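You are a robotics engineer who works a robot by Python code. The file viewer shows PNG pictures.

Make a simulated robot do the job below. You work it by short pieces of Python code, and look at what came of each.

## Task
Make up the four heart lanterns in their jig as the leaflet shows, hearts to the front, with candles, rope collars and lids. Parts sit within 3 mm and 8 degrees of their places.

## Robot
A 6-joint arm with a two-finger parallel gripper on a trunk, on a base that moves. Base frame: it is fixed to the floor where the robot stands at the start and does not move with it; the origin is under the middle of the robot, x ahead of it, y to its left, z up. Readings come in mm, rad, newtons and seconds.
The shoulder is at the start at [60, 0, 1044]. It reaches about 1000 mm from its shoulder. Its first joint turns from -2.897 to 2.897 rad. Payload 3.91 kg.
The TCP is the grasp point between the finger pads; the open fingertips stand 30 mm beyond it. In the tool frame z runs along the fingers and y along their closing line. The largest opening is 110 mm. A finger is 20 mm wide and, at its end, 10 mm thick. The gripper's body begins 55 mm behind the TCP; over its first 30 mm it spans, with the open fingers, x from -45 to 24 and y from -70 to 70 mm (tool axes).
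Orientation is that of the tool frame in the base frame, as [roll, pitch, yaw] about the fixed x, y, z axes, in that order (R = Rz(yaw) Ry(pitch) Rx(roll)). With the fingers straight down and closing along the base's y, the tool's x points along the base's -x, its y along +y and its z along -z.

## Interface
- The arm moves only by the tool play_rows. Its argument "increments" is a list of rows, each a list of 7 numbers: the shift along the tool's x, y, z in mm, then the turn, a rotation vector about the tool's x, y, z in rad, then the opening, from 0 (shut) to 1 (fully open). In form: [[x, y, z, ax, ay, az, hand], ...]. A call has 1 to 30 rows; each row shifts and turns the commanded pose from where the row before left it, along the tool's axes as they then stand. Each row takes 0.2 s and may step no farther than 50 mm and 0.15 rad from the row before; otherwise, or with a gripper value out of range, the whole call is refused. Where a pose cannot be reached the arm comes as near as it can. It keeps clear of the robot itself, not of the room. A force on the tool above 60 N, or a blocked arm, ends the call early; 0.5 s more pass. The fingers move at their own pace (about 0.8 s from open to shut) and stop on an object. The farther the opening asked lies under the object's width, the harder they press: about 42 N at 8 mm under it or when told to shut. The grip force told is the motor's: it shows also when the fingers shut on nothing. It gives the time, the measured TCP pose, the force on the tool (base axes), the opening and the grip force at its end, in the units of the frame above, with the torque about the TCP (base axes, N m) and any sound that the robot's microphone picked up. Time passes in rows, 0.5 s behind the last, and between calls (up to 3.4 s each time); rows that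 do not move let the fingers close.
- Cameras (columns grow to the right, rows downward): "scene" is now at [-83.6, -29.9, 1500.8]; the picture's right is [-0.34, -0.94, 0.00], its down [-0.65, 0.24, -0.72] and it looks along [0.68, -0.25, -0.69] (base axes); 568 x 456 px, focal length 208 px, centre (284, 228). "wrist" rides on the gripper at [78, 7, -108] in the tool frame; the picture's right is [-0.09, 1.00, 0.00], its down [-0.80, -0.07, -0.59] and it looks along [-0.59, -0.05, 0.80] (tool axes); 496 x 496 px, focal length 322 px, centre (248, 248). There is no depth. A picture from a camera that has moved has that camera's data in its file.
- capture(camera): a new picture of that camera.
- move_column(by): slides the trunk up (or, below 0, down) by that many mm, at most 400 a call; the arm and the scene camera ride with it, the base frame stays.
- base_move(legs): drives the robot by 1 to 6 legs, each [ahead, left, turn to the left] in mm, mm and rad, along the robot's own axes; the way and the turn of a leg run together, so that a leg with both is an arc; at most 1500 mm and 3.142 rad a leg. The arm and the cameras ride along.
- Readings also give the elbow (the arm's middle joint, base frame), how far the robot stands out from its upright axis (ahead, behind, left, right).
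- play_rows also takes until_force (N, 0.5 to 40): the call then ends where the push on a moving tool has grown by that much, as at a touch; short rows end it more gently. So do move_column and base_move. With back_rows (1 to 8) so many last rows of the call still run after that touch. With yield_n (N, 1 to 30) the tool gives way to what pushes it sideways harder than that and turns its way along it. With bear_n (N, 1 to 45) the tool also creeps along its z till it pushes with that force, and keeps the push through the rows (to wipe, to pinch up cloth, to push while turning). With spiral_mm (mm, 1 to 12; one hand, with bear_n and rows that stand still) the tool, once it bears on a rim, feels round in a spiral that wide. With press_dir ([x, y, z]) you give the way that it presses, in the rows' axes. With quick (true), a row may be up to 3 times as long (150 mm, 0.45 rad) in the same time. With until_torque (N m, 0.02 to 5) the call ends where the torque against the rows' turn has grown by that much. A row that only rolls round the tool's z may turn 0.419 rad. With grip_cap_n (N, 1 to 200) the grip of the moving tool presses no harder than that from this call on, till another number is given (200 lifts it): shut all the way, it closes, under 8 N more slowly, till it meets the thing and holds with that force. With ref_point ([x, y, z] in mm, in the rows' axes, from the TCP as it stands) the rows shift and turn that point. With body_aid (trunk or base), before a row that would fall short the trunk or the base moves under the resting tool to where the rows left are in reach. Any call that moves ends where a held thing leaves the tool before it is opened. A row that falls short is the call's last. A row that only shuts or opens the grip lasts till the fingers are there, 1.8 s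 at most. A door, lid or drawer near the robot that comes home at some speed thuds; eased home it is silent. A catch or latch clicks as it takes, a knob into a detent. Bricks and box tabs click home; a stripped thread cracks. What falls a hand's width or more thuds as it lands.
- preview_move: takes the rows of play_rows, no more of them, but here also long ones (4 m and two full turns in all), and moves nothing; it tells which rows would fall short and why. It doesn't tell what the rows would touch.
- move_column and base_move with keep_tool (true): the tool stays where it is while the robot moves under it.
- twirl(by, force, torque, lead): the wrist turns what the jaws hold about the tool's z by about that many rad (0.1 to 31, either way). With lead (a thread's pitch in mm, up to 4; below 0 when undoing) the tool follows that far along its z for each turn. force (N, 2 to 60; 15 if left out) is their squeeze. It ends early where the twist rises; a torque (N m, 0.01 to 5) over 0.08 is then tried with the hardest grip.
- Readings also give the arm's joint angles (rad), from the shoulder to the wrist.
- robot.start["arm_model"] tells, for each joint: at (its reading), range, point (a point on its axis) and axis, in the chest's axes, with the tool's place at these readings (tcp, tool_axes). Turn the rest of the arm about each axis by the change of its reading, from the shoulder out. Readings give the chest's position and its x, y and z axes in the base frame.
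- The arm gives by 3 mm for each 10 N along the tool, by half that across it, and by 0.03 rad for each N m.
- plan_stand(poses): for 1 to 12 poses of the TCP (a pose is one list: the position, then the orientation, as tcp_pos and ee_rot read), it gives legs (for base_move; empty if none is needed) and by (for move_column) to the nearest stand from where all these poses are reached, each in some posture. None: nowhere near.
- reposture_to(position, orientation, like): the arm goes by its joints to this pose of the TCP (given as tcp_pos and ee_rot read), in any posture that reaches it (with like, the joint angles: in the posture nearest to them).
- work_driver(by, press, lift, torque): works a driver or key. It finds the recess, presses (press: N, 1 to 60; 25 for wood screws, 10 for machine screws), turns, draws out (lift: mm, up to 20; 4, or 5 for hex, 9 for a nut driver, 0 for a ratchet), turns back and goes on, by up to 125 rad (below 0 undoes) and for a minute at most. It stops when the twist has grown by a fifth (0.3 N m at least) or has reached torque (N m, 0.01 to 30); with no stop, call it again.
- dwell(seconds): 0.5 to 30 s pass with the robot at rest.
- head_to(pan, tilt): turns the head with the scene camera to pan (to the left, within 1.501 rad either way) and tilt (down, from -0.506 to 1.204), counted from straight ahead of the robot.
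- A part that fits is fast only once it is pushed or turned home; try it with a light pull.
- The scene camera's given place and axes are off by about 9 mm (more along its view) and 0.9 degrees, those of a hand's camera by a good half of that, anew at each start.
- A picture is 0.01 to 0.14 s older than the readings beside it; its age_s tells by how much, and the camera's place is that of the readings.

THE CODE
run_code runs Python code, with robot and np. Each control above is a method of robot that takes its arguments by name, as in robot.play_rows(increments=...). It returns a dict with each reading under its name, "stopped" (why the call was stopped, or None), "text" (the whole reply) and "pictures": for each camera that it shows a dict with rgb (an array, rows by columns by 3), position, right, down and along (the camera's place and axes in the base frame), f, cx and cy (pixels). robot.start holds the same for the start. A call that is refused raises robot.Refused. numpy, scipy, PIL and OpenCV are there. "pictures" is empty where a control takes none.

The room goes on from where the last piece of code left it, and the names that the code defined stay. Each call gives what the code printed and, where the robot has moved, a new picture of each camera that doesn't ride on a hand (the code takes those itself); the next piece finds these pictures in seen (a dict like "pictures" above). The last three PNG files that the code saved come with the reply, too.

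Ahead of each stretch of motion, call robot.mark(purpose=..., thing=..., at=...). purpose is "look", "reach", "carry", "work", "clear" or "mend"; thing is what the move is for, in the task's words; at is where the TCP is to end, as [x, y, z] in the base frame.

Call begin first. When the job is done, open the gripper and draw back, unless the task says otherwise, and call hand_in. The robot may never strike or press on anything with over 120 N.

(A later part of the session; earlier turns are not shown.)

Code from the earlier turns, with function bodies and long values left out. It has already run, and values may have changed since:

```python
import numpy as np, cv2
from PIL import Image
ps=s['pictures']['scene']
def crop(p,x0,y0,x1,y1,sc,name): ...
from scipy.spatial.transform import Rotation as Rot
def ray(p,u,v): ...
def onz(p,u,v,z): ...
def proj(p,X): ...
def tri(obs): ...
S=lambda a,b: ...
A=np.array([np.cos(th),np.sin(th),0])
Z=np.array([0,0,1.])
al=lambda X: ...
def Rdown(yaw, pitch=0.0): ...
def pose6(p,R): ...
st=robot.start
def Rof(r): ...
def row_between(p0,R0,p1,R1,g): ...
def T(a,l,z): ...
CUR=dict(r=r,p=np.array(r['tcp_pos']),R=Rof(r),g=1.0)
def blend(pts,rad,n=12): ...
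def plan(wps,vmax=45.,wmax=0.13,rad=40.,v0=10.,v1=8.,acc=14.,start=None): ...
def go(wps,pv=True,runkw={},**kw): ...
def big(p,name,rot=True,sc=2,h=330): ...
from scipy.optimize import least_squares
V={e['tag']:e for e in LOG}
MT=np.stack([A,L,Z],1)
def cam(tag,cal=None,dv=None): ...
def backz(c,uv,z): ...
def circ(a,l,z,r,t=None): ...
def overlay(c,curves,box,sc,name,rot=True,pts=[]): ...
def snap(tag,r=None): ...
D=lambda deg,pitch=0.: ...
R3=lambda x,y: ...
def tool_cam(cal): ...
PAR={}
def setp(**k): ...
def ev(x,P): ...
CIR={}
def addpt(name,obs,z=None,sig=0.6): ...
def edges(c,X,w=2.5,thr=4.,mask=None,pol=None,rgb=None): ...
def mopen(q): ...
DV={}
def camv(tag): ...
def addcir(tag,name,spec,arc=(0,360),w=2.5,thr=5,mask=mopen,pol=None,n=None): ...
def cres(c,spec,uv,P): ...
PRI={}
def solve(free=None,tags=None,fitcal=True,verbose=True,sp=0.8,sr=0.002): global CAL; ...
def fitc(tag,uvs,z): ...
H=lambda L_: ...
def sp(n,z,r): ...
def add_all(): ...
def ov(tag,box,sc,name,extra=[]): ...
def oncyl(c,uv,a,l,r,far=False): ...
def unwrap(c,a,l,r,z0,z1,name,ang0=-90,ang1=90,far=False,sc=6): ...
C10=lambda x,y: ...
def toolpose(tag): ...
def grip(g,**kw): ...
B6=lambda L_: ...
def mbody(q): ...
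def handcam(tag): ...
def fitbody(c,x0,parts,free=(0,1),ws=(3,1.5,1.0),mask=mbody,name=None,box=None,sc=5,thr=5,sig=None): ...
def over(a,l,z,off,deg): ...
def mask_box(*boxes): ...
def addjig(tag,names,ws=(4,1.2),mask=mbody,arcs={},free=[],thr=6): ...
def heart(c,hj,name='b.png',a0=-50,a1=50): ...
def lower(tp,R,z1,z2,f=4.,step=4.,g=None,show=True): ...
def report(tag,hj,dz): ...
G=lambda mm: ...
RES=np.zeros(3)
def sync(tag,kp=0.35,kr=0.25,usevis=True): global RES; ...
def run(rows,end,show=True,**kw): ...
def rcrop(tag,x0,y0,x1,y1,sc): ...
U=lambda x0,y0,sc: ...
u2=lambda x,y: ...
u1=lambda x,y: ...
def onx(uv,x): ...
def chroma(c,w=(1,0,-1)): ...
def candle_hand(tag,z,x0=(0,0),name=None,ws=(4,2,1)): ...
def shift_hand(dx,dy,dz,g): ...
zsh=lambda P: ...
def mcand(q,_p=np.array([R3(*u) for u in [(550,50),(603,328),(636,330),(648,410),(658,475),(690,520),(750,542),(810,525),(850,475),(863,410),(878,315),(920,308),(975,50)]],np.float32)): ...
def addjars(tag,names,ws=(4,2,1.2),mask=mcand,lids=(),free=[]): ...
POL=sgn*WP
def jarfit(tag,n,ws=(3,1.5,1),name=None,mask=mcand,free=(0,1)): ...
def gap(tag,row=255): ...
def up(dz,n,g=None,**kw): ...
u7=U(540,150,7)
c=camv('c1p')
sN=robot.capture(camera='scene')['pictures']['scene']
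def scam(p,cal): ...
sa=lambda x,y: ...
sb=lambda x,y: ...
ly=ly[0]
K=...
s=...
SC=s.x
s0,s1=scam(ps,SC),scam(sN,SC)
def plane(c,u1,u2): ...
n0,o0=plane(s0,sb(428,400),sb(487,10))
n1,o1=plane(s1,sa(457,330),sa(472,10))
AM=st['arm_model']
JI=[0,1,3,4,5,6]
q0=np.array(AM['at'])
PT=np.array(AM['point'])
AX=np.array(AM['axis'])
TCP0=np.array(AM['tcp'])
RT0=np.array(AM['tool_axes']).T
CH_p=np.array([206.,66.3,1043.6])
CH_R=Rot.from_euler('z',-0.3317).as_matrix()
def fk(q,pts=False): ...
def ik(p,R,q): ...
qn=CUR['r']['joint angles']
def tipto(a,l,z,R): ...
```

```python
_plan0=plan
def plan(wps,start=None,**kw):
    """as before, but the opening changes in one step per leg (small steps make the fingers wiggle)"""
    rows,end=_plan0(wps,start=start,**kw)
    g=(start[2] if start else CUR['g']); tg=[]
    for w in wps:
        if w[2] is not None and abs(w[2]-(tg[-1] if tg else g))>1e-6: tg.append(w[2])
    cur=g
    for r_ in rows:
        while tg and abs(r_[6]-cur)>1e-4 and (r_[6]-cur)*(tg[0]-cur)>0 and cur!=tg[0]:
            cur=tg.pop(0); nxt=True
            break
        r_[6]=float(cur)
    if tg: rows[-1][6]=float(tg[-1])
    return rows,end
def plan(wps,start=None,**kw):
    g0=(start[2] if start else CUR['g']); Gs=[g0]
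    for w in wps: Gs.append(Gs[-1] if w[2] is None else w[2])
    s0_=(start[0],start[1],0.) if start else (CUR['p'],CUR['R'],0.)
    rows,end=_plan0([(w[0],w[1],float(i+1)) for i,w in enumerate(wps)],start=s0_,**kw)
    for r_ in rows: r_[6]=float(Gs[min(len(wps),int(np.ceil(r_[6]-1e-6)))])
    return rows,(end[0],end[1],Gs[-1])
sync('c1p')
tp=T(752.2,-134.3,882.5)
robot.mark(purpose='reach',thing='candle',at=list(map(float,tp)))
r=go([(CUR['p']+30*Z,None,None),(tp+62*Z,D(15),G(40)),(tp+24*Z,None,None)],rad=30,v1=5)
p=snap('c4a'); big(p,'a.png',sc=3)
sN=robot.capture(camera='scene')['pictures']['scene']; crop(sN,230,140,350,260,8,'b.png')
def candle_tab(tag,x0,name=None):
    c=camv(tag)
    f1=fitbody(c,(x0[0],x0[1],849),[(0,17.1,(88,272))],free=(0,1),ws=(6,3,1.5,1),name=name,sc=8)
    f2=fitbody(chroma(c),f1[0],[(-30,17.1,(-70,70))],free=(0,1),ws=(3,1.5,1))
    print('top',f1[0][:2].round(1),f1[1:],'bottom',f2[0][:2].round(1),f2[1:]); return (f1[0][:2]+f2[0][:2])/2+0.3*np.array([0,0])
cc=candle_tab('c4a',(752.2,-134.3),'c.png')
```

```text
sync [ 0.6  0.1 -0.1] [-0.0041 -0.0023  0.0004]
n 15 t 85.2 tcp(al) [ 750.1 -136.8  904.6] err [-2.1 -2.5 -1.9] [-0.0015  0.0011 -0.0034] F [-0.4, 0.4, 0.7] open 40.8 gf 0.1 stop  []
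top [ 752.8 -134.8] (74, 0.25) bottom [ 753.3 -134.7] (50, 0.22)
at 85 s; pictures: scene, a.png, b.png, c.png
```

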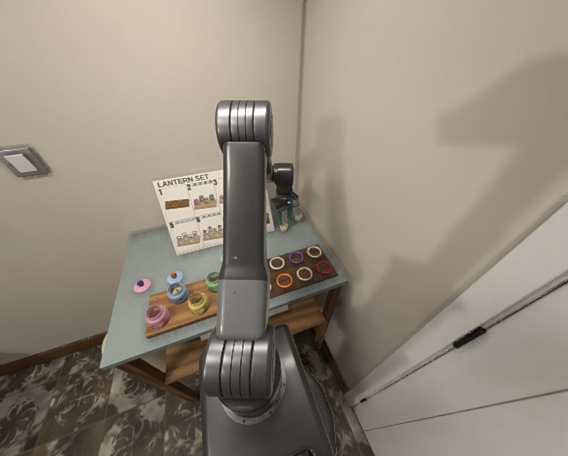

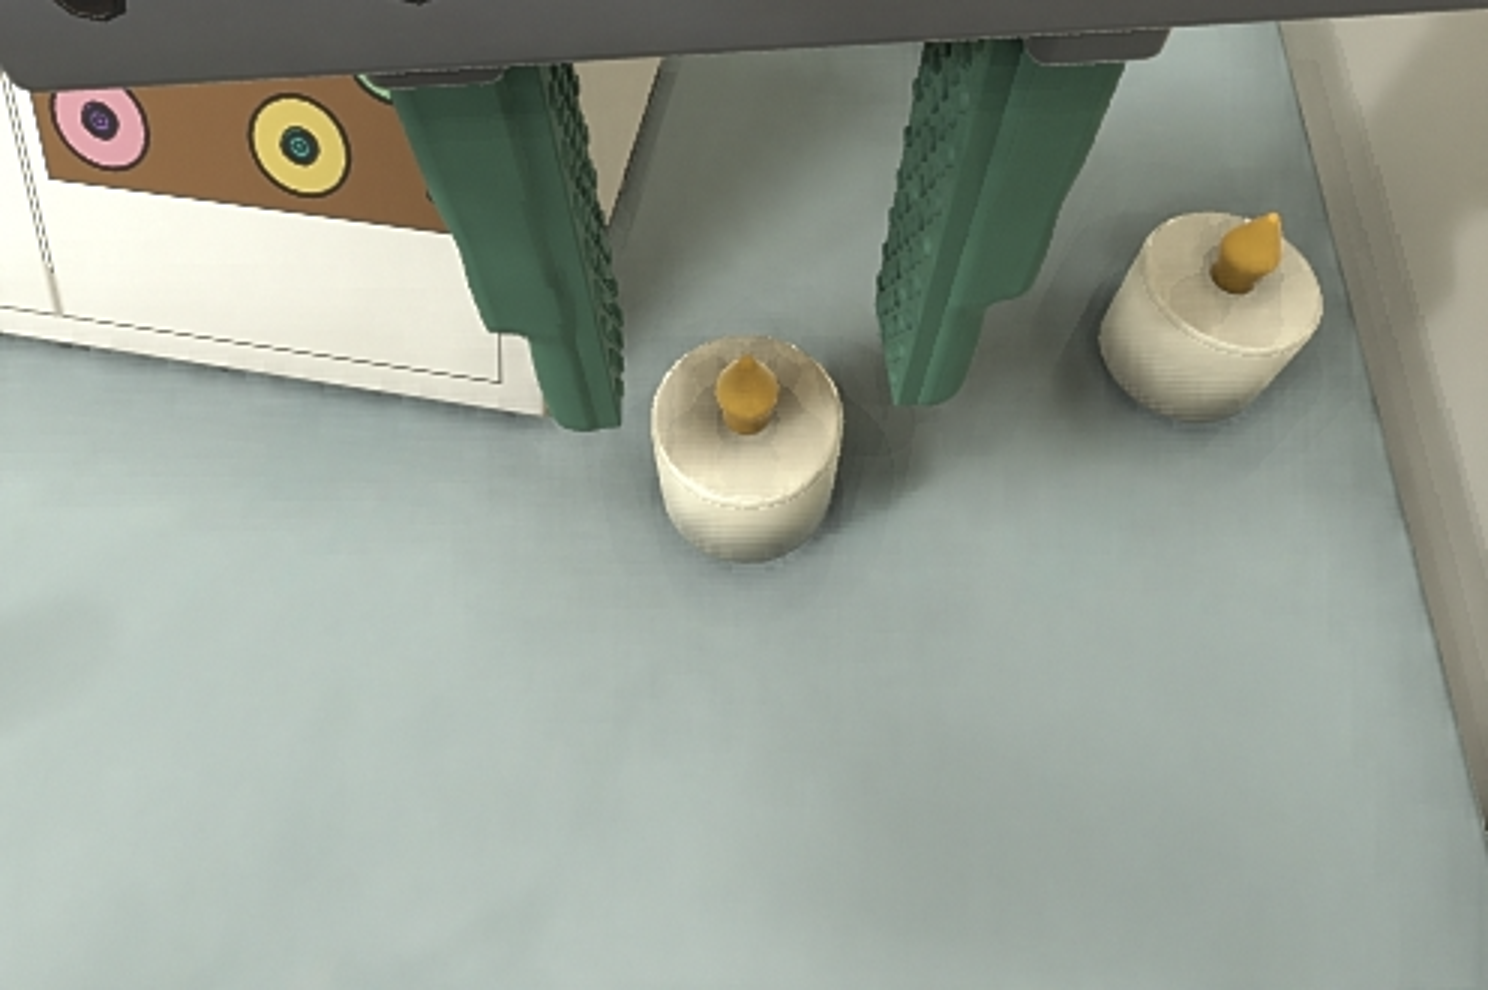

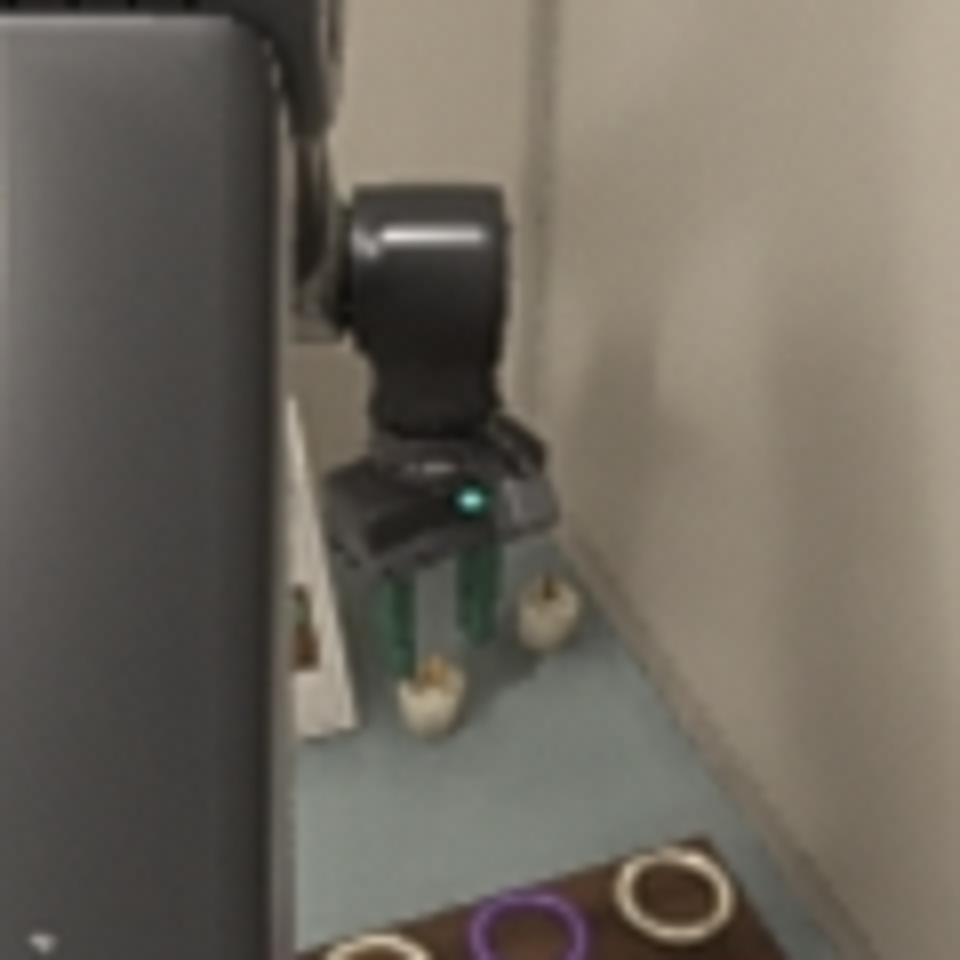

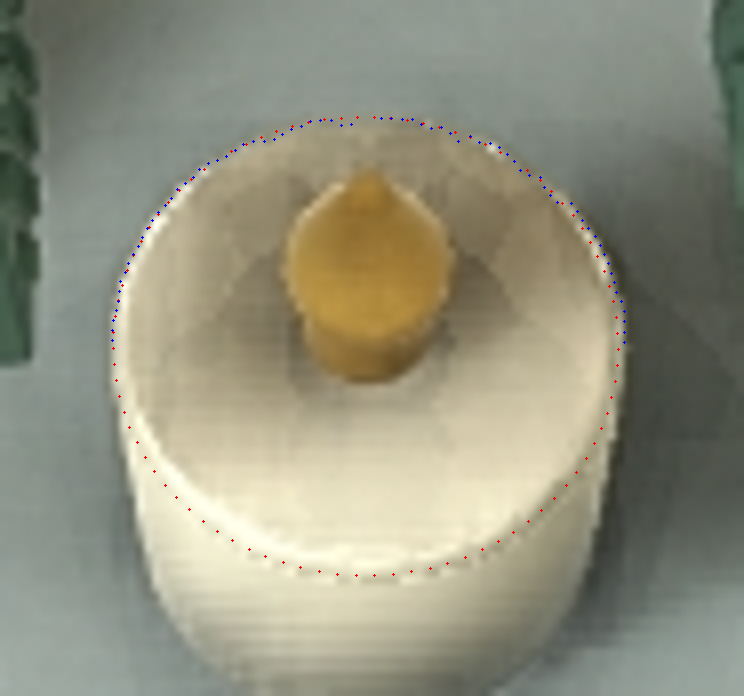

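```python
c3=candle_tab('c4a',backz(camv('c4a'),R3(1232,280),849)[0]); print(c3)
print('table right',backz(camv('c4a'),[R3(1280,30),R3(1484,825)],818))
bias=sync('c4a',0.5,0.3); print(al(bias),al(RES))
tp=T(cc[0]+0.3,cc[1],882.8)-(bias+0.6*RES)*[1,1,0]
r=go([(tp+12*Z,D(15),G(24)),(tp,None,None)],rad=6,vmax=10,v0=6,v1=3)
p=snap('c4b'); zt_=(toolpose('c4b')[0][2]+V['c4b']['tcp'][2])/2; print('z',zt_)
f=candle_hand('c4b',849-zt_); print(f)
Image.fromarray(rcrop('c4b',570,240,960,600,7)).save('b.png')
if abs(f[0][0])<2.5 and abs(f[0][1])<2.5 and 880<zt_<884.6:
    r=grip(0.0,grip_cap_n=14)
    p=snap('c4c'); print(candle_hand('c4c',849-zt_)); Image.fromarray(rcrop('c4c',570,240,960,600,7)).save('c.png')
```

```text
top [ 799.5 -225. ] (56, 0.17) bottom [ 800.2 -225.1] (43, 0.13)
[ 799.86333058 -225.04534145]
table right [[ 918.82367269 -264.75843332  818.        ]
 [ 715.00520319 -268.41723095  818.        ]]
sync [-2.3 -2.3 -1.7] [-0.0024  0.0025 -0.0038]
[-0.2  0.1  0.2] [-1.1 -1.2 -0.8]
n 3 t 86.9 tcp(al) [ 754.9 -133.4  882.2] err [ 0.7  0.8 -0.6] [ 0.001   0.0059 -0.0024] F [0.7, 0.8, 0.4] open 24.6 gf 0.1 stop  []
z 882.2177269203528
(array([ -1.38704254,  -0.55245311, -33.21772692,   0.        ]), 56, 0.14)
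n 1 t 88.8 tcp(al) [ 754.9 -133.4  881.9] err [ 0.7  0.8 -0.9] [ 0.0029  0.0038 -0.0024] F [-0.2, 0.2, 0.1] open 9.4 gf 21.7 stop  []
(array([ -1.72465012,   0.24983257, -33.21772692,   0.        ]), 56, 0.23)
at 89 s; pictures: scene, b.png, c.png
```

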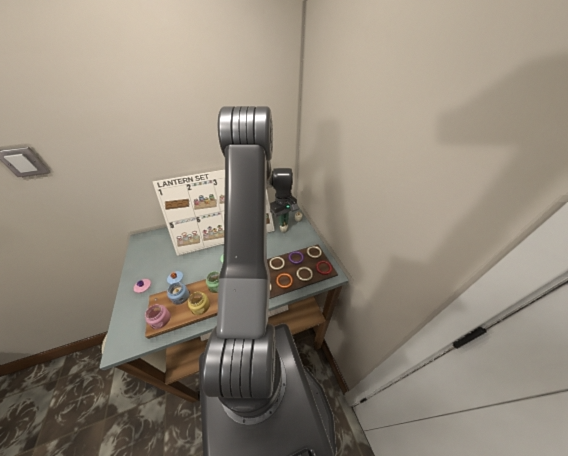

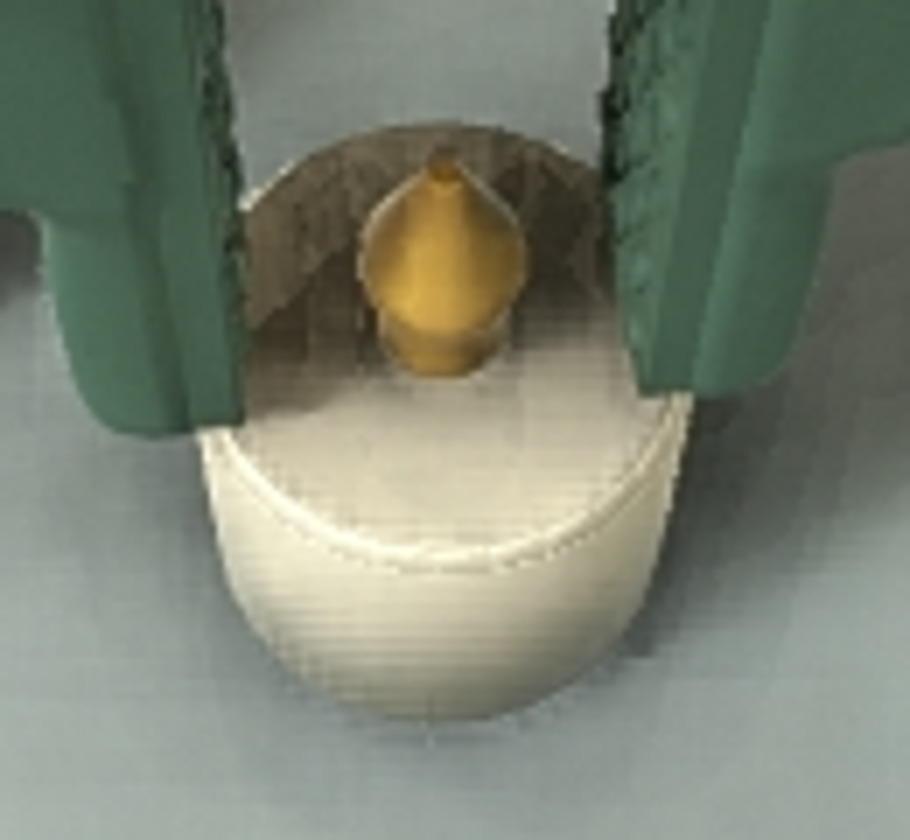

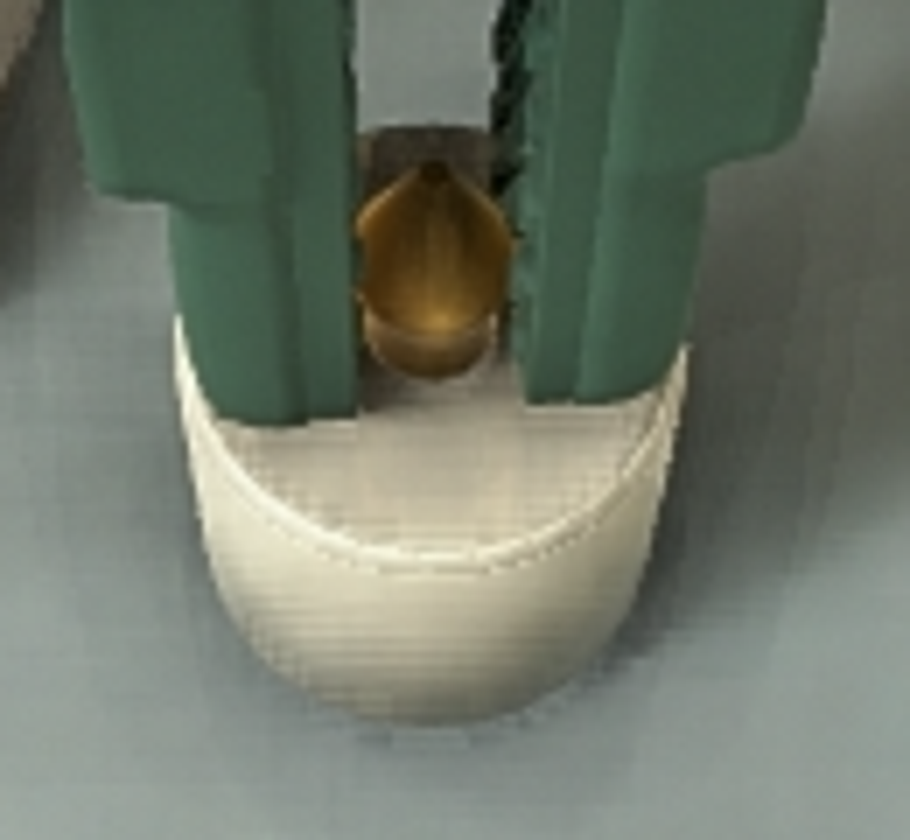

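```python
sync('c4c',0.3,0.2)
hc=np.array([-1.3,0.1,-33.2])
tp=over(PAR['Jg_a'],PAR['Jg_l'],962,hc,10)
robot.mark(purpose='carry',thing='candle',at=list(map(float,tp-40*Z)))
r=go([(CUR['p']+60*Z-25*A,None,0),(tp+24*Z,D(10),0),(tp,None,0)],rad=35,v1=4,vmax=42)
p=snap('c4d'); big(p,'a.png',sc=3)
addjars('c4d',['Jg','Jy','Jb'],ws=(4,2,1.2))
f=fitbody(handcam('c4d'),hc,[(-30,17.1,(-70,70))],free=(0,1),ws=(2,1)); print(f); hc=f[0]+[0.4,0,0,0]
report('c4d',hc,-30); print(jarfit('c4d','Jg'),PAR['Jg_a'],PAR['Jg_l'],PAR['hBR_a'],PAR['hBR_l'],DV['c4d'].round(4))
ov('c4d',(0,0,496,330),3,'a.png')
```

```text
sync [ 0.1  0.8 -0.9] [ 0.0031  0.0037 -0.0038]
n 13 t 92.4 tcp(al) [552.6 187.  964.1] err [ 1.9 -0.5  2.1] [0.0058 0.0011 0.0039] F [-1.0, -0.1, 0.3] open 9.4 gf 21.3 stop  []
(array([ -1.84391482,   0.22478381, -33.2       ,   0.        ]), 57, 0.13)
tool [552.3 187.8 963.6] thing [550.6 187.8 900.4] yaw 10.0 tilt [-2.2  1. ]
(array([549.36448566, 186.95759951, 890.71571896,   0.        ]), 95, 0.13) 549.4233558825464 187.27859089899076 549.1580135423454 187.6014141172672 [ 1.165e+00  7.234e-01 -4.035e-01 -2.700e-03  1.100e-03 -4.800e-03]
at 92 s; pictures: scene, a.png
```

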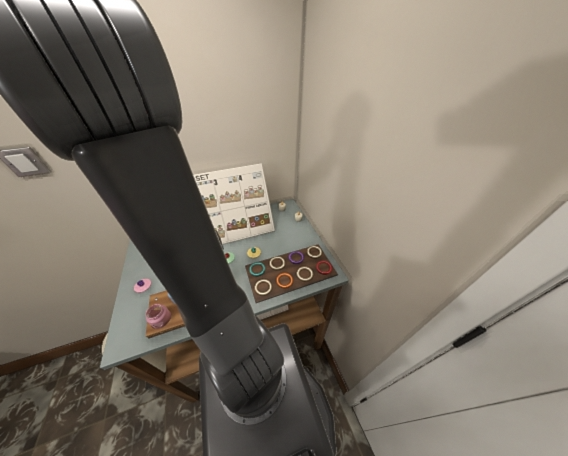

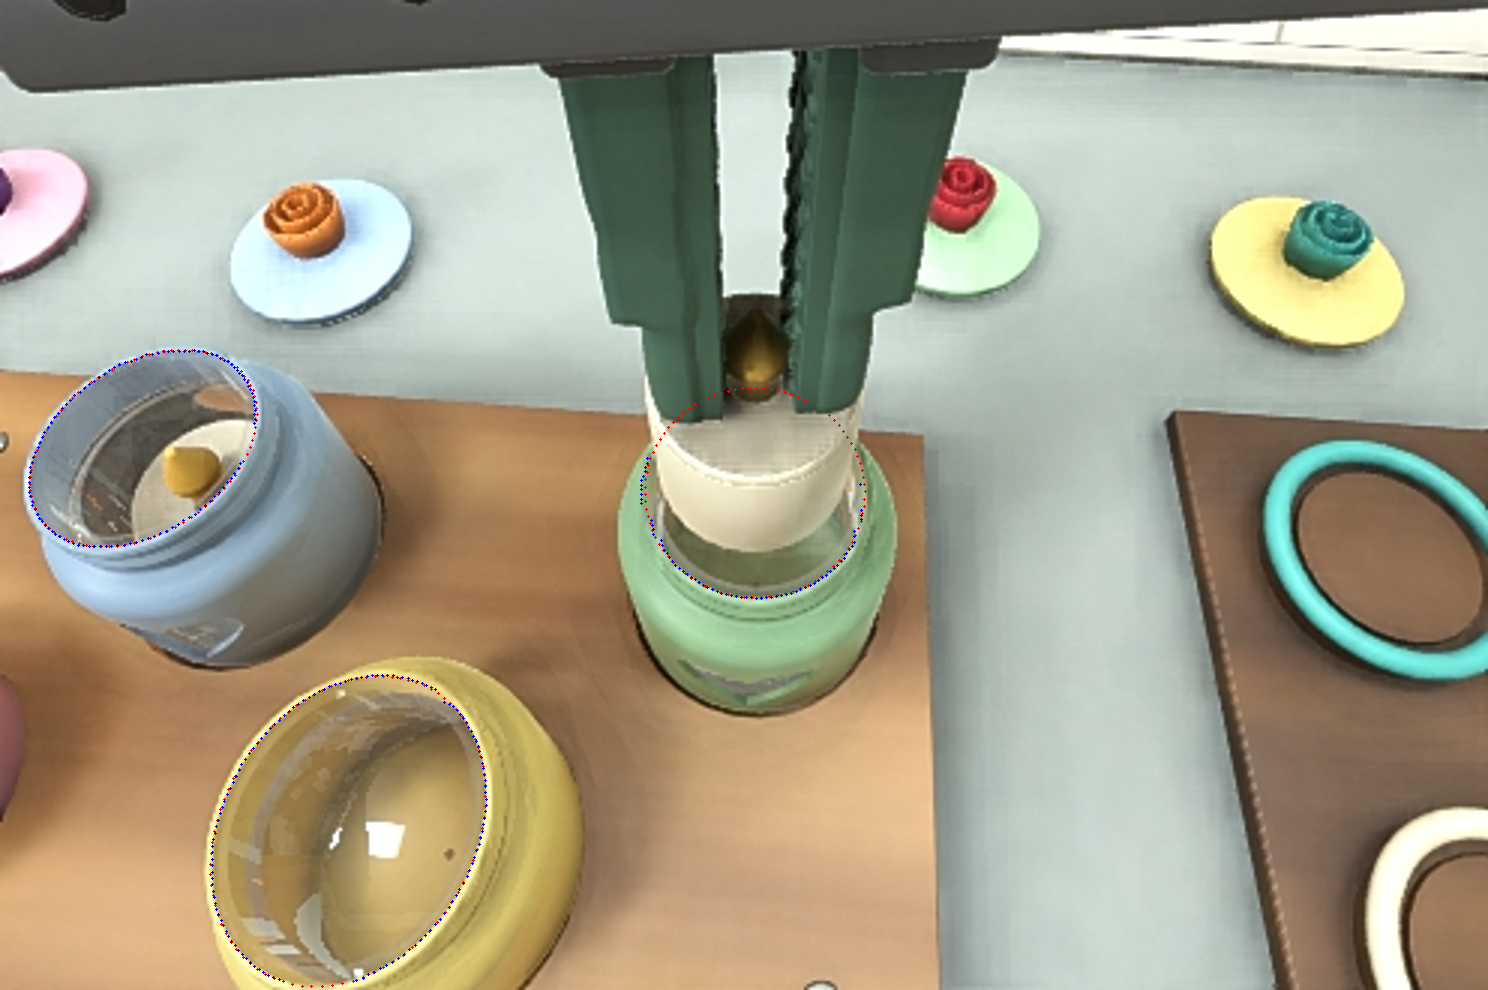

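```python
setp(ly_a=ly[0],ly_l=ly[1])
PRI['Jb_a']=(547.0,1.0); PRI['Jb_l']=(308.2,1.0)
addjars('c4d',['Jg','Jy','Jb'],lids=['lb'],ws=(2,1.2),free=['Jb_a','Jb_l'])
print(PAR['Jb_a'],PAR['Jb_l'],DV['c4d'].round(4))
print('blue flame tip',tri([(camv('c1p'),*u7(500,540)),(camv('c4d'),*R3(169,447))]),'wide',tri([(camv('c1p'),*u7(500,615)),(camv('c4d'),*R3(193,471))]))
X=report('c4d',hc,-30); jg=jarfit('c4d','Jg')[0]; print(jg)
sync('c4d',0.4,0.3)
tp=over(jg[0],jg[1]+0.2,900,hc,10)-0.6*RES
r=lower(tp,D(10),954,921.8,f=2.5,step=5)
p=snap('c4e'); addjars('c4e',['Jy','Jb','Jg'],ws=(4,2,1.2)); X=report('c4e',(0,0,0),-30); report('c4e',hc,0); print(jarfit('c4e','Jg'))
Image.fromarray(rcrop('c4e',540,150,990,660,7)).save('b.png')
```

```text
547.1587272560213 308.65678238956616 [ 1.1094e+00  7.0240e-01 -3.8020e-01  1.7000e-03 -1.2000e-03 -3.0000e-04]
blue flame tip (array([549.24388598, 308.16520968, 883.81073624]), [np.float64(0.18383381010800878), np.float64(0.18383381010795039)]) wide (array([548.82072363, 308.07594508, 873.03676213]), [np.float64(0.12694300557155425), np.float64(0.12694300557163385)])
tool [552.2 187.7 963.7] thing [550.7 188.1 900.5] yaw 10.3 tilt [0.1 5.4]
[549.46636976 187.23887648 890.71571896   0.        ]
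sync [1.5 0.3 1.7] [ 0.0051 -0.0019  0.0051]
n 9 t 95.0 tcp(al) [550.9 187.6 923. ] err [0.5 0.3 1.2] [ 0.004   0.0024 -0.0031] F [-1.0, 0.3, 1.5] open 9.4 gf 21.0 stop stopped in row 9: the force on the tool changed by as much as was asked; the commanded pos []
tool [551.8 187.1 922.3] thing [551.7 187.3 892.3] yaw 9.7 tilt [-2.2  5.3]
tool [551.8 187.1 922.3] thing [550.2 187.3 889.1] yaw 9.7 tilt [-2.2  5.3]
(array([549.64507875, 187.27761777, 890.71571896,   0.        ]), 68, 0.4)
at 95 s; pictures: scene, b.png
```

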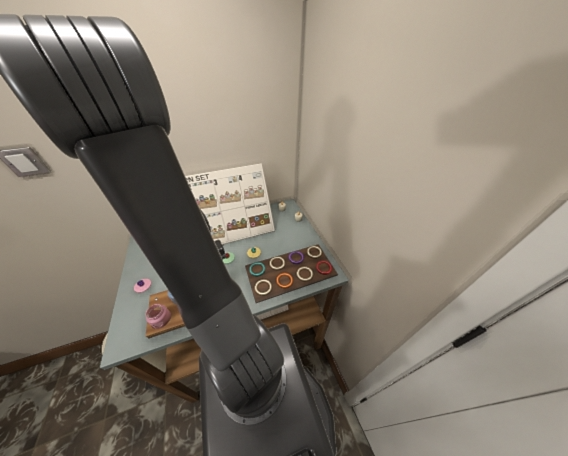

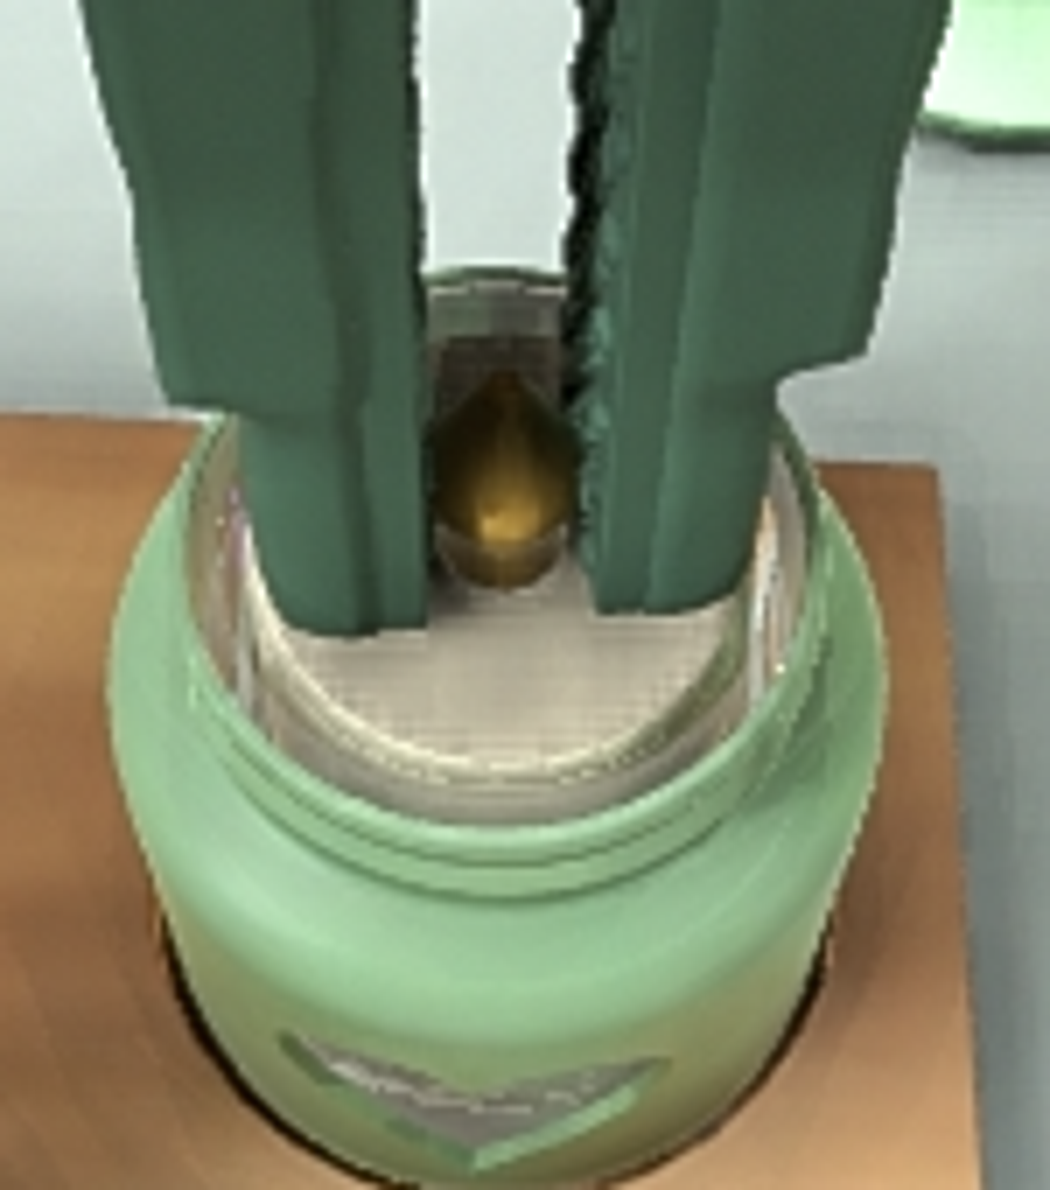

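```python
robot.mark(purpose='clear',thing='candle',at=list(map(float,CUR['p']+30*Z)))
row,end=shift_hand(-0.6,0,1.2,0.0)
r=run([row,[0,0,0,0,0,0,G(18)]],(end[0],end[1],G(18)))
p=snap('c4f'); addjars('c4f',['Jy','Jb'],ws=(4,2,1.2)); report('c4f',(0,0,0),-30); print(jarfit('c4f','Jg'))
Image.fromarray(rcrop('c4f',540,150,990,660,7)).save('b.png')
def flame_pos(tag,x0,ztop=864.5):
    c=camv(tag); im=c['rgb'].astype(float)
    f=fitbody(chroma(c),(x0[0],x0[1],ztop),[(8.5,5.35,(55,125)),(8.5,5.35,(-125,-55)),(0,4.1,(-50,50))],free=(0,1),ws=(4,2,1),mask=None,thr=3,name='c.png',sc=12)
    return f
print(flame_pos('c4f',(549.5,187.3))); 
```

```text
n 2 t 96.3 tcp(al) [550.  187.4 924.8] err [0.2 0.2 0.6] [ 0.004   0.0024 -0.0031] F [-0.4, 0.4, 0.4] open 18.3 gf 0.1 stop  []
tool [550.4 187.1 924.2] thing [550.3 187.2 894.2] yaw 9.8 tilt [-2.2  3.5]
(array([549.65152048, 187.94359973, 890.71571896,   0.        ]), 53, 0.46)
(array([549.43078808, 186.87763327, 864.5       ,   0.        ]), 27, 0.25)
at 96 s; pictures: scene, b.png, c.png
```

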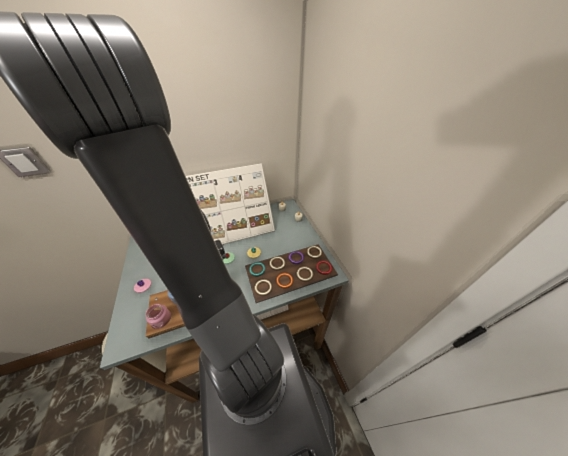

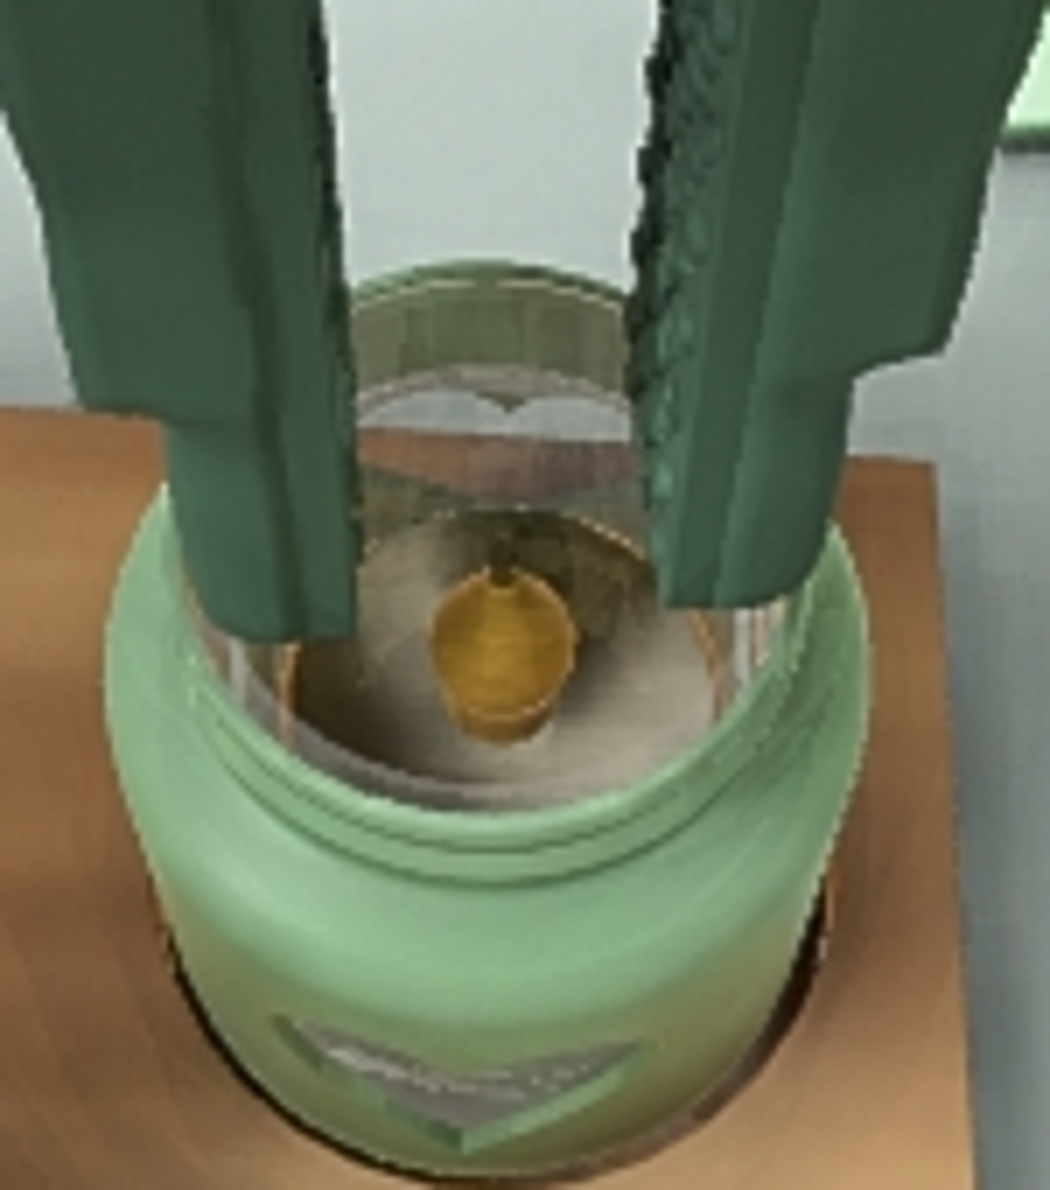

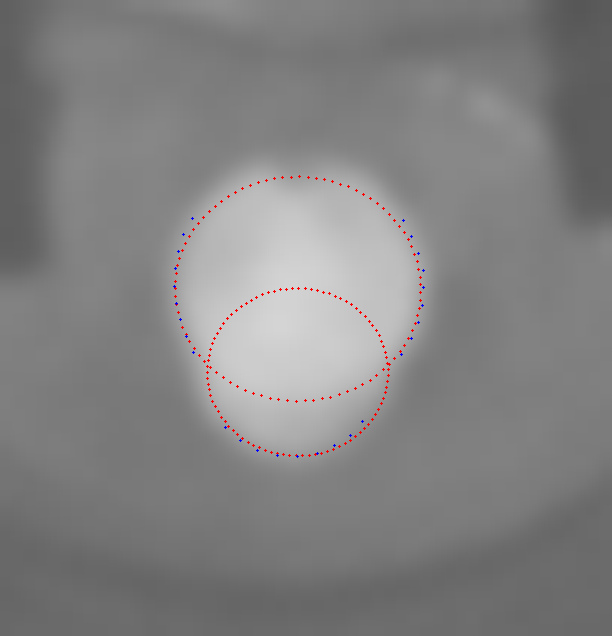

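```python
p=snap('c4g'); addjars('c4g',['Jy','Jb'],ws=(4,2,1.2)); report('c4g',(0,0,0),-30); print(jarfit('c4g','Jg',name='a.png',mask=mbody))
print(fitbody(camv('c4g'),(549.5,187.5,PAR['zr2']),[(0,21.0,(-55,55),POL),(0,22.1,(150,210)),(-18,28.4,(60,95)),(-18,28.4,(-95,-60))],free=(0,1,2),ws=(2,1),mask=None))
print(flame_pos('c4g',(549.5,187.3)))
Image.fromarray(np.hstack([rcrop('c4e',540,200,990,690,4),rcrop('c4f',540,200,990,690,4),rcrop('c4g',540,200,990,690,4)])).save('b.png')
```

```text
tool [550.4 187.1 924.2] thing [550.3 187.2 894.2] yaw 9.8 tilt [-2.2  3.5]
(array([549.75368281, 188.03147009, 890.71571896,   0.        ]), 104, 0.26)
(array([549.54282979, 188.02988313, 891.03794645,   0.        ]), 140, 0.31)
(array([549.37226013, 186.8823942 , 864.5       ,   0.        ]), 27, 0.22)
at 96 s; pictures: a.png, c.png, b.png
```

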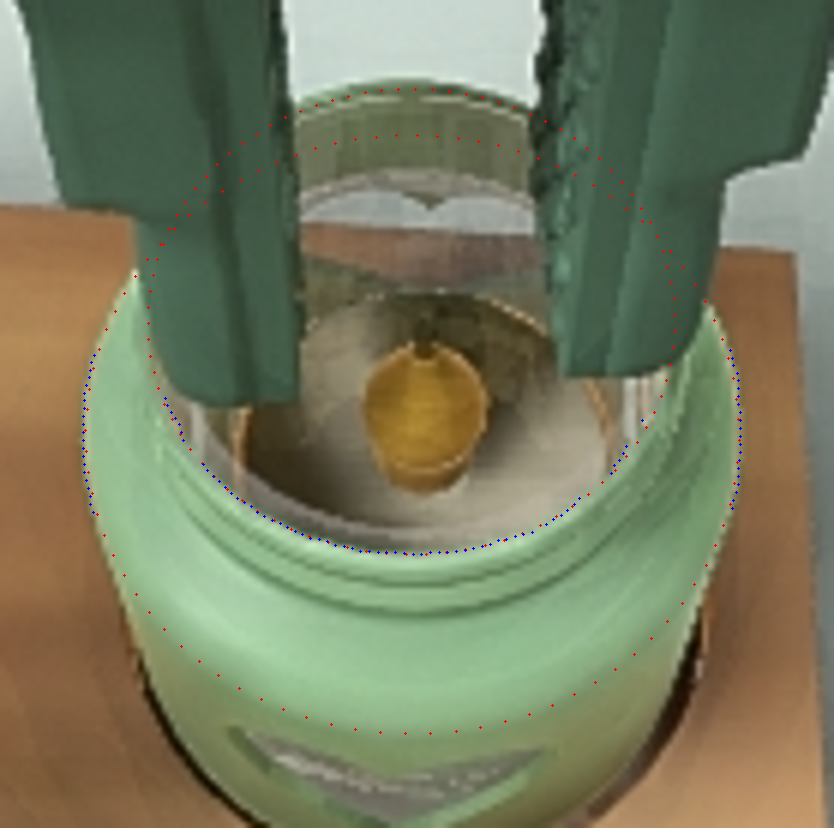

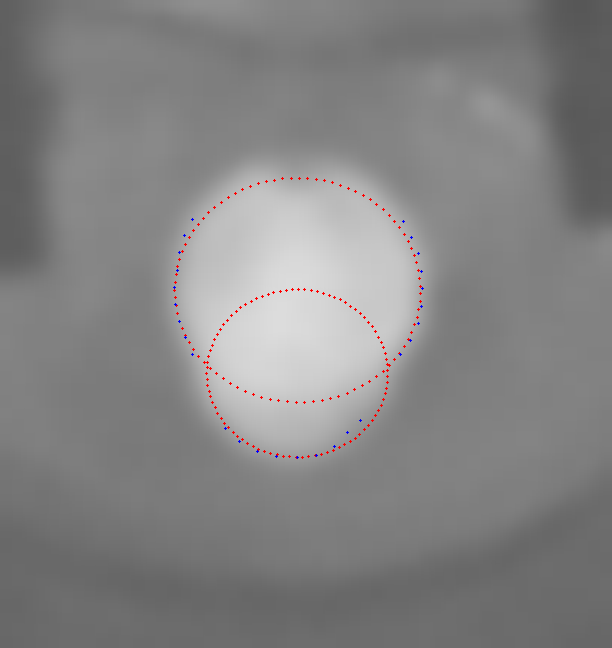

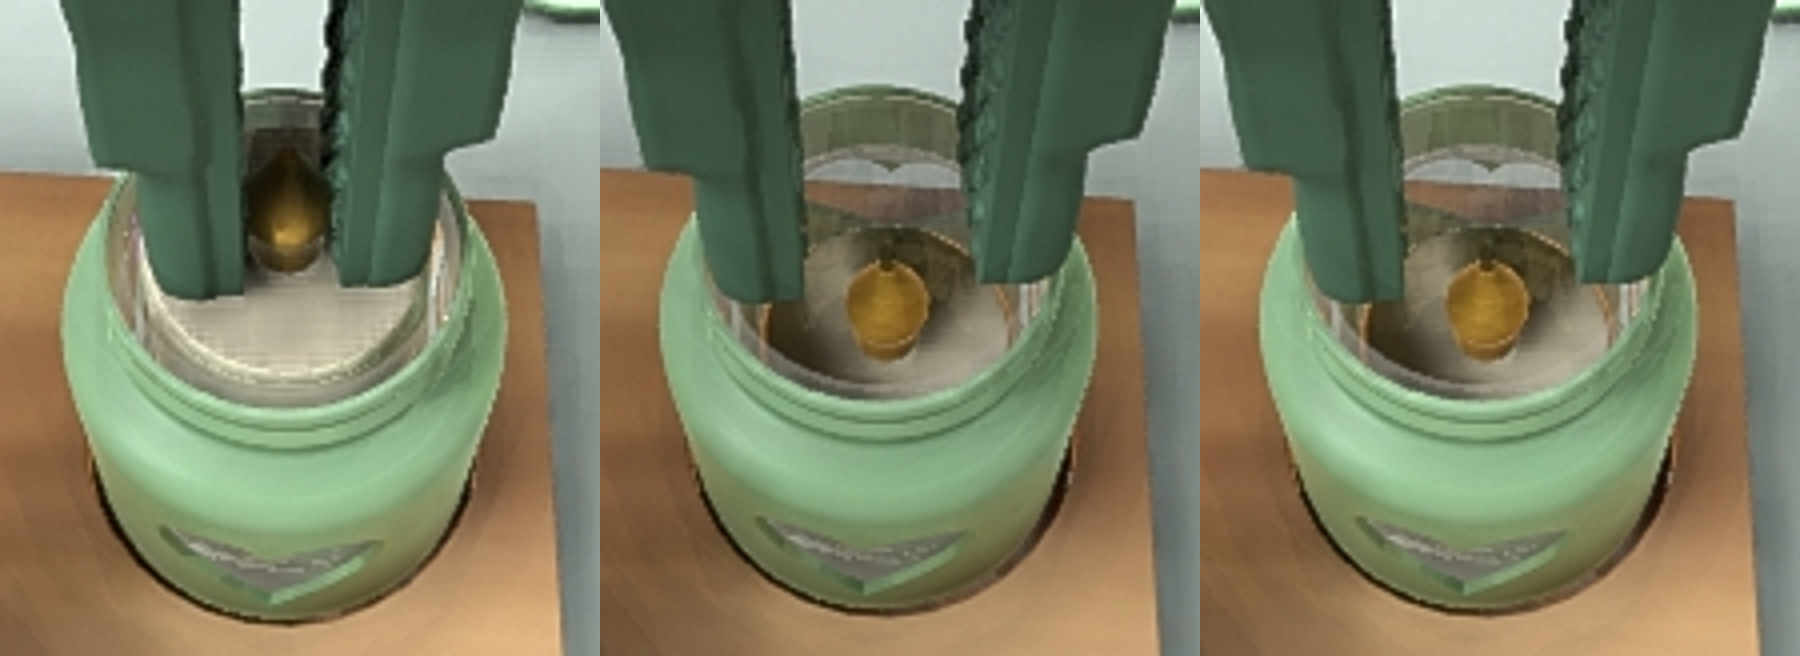

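```python
PAR['Jg_a'],PAR['Jg_l']=549.6,188.0
import itertools
def boxpts(x,y,z,n=4): return np.array(list(itertools.product(np.linspace(*x,n),np.linspace(*y,n),np.linspace(*z,n))))
HAND=dict(body=boxpts((-45,24),(-70,70),(-110,-55),6),cam=boxpts((24,100),(-15,29),(-130,-88)),neck=boxpts((-40,40),(-40,40),(-200,-110)),fing=boxpts((-10,10),(-35,35),(-55,30)))
def leaf_d(P):
    nrm=np.array([-1,0.63])/np.hypot(1,0.63); d1=(P[:,0]-753)*nrm[0]+(P[:,2]-826)*nrm[1]
    dd=np.stack([d1,np.maximum(-90-P[:,1],P[:,1]-331),P[:,2]-1085],1)
    return np.where((dd>0).any(1),np.linalg.norm(np.maximum(dd,0),axis=1),dd.max(1))
def clear(rows,start=None):
    p,R=(CUR['p'],CUR['R']) if start is None else start[:2]; q=CUR['r']['joint angles']; best={}
    for r_ in rows:
        p=p+R@r_[:3]; R=R@Rot.from_rotvec(r_[3:6]).as_matrix()
        q,e=ik(p,R,q); J=fk(q,True)[2]; fa=J[4]-J[2]; side=np.cross(Z,fa); side/=np.linalg.norm(side)
        parts={k:(p+v@R.T)@MT for k,v in HAND.items()}
        arm=np.array([J[2]+fa*t+side*s_ for t in np.linspace(0.3,1,8) for s_ in (0,28)])@MT
        for k,P in list(parts.items())+[('arm',arm)]:
            m=48 if k=='arm' else 0
            for o,d in (('right',P[:,1].min()+272-m),('back',960-P[:,0].max()-m),('leaflet',leaf_d(P).min()-m)):
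                if d<best.get(o,(1e9,))[0]: best[o]=(round(d),k,al(p).round().tolist())
    print(best,'q',np.round(q,2)); return best
sync('c4g')
R3c=D(-80,17); FW=np.array([1.5,0,26.2])
tp3=T(c3[0]+0.3,c3[1],857.5)-R3c@FW
wps=[(CUR['p']+35*Z,None,None),(T(700,-140,965),D(-62,12),G(40)),(tp3+55*Z,R3c,None),(tp3+24*Z,None,None)]
rows,end=plan(wps,rad=45,v1=5); print(len(rows)); b=clear(rows); clear(plan(wps+[(tp3,None,None)],rad=45)[0])
print(robot.preview_move(increments=rows)['text'])
```

```text
sync [ 0.6 -0.2 -0. ] [ 0.004   0.001  -0.0031]
17
{'right': (14, 'body', [799.0, -219.0, 918.0]), 'back': (87, 'body', [799.0, -219.0, 918.0]), 'leaflet': (27, 'cam', [799.0, -219.0, 907.0])} q [ 0.38  1.    0.    1.14 -0.33  0.88  1.21]
{'right': (14, 'body', [799.0, -219.0, 897.0]), 'back': (87, 'body', [799.0, -219.0, 897.0]), 'leaflet': (15, 'cam', [799.0, -219.0, 883.0])} q [ 0.38  1.03  0.    1.15 -0.34  0.83  1.23]
every row is in reach
at 96 s; pictures: scene
```

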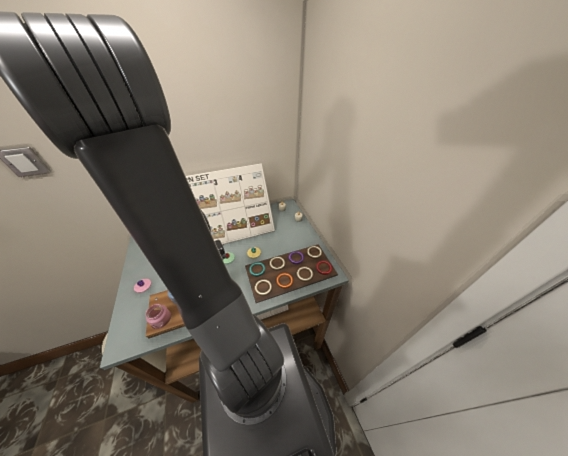

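```python
robot.mark(purpose='reach',thing='candle',at=list(map(float,tp3)))
rows,end=plan(wps,rad=45,v1=4,acc=8)
r=run(rows,end)
p=snap('c3a'); big(p,'a.png',sc=3)
sN=robot.capture(camera='scene')['pictures']['scene']; crop(sN,230,140,350,260,8,'b.png')
cc=candle_tab('c3a',c3,'c.png')
```

```text
n 18 t 101.0 tcp(al) [ 797.7 -219.   908.7] err [-1.4 -0.   1.7] [ 0.0008  0.0004 -0.0015] F [-0.4, -0.8, -0.7] open 40.1 gf 0.1 stop  []
top [ 798.6 -227.2] (75, 0.16) bottom [ 798.5 -227.8] (52, 0.11)
at 101 s; pictures: scene, a.png, b.png, c.png
```

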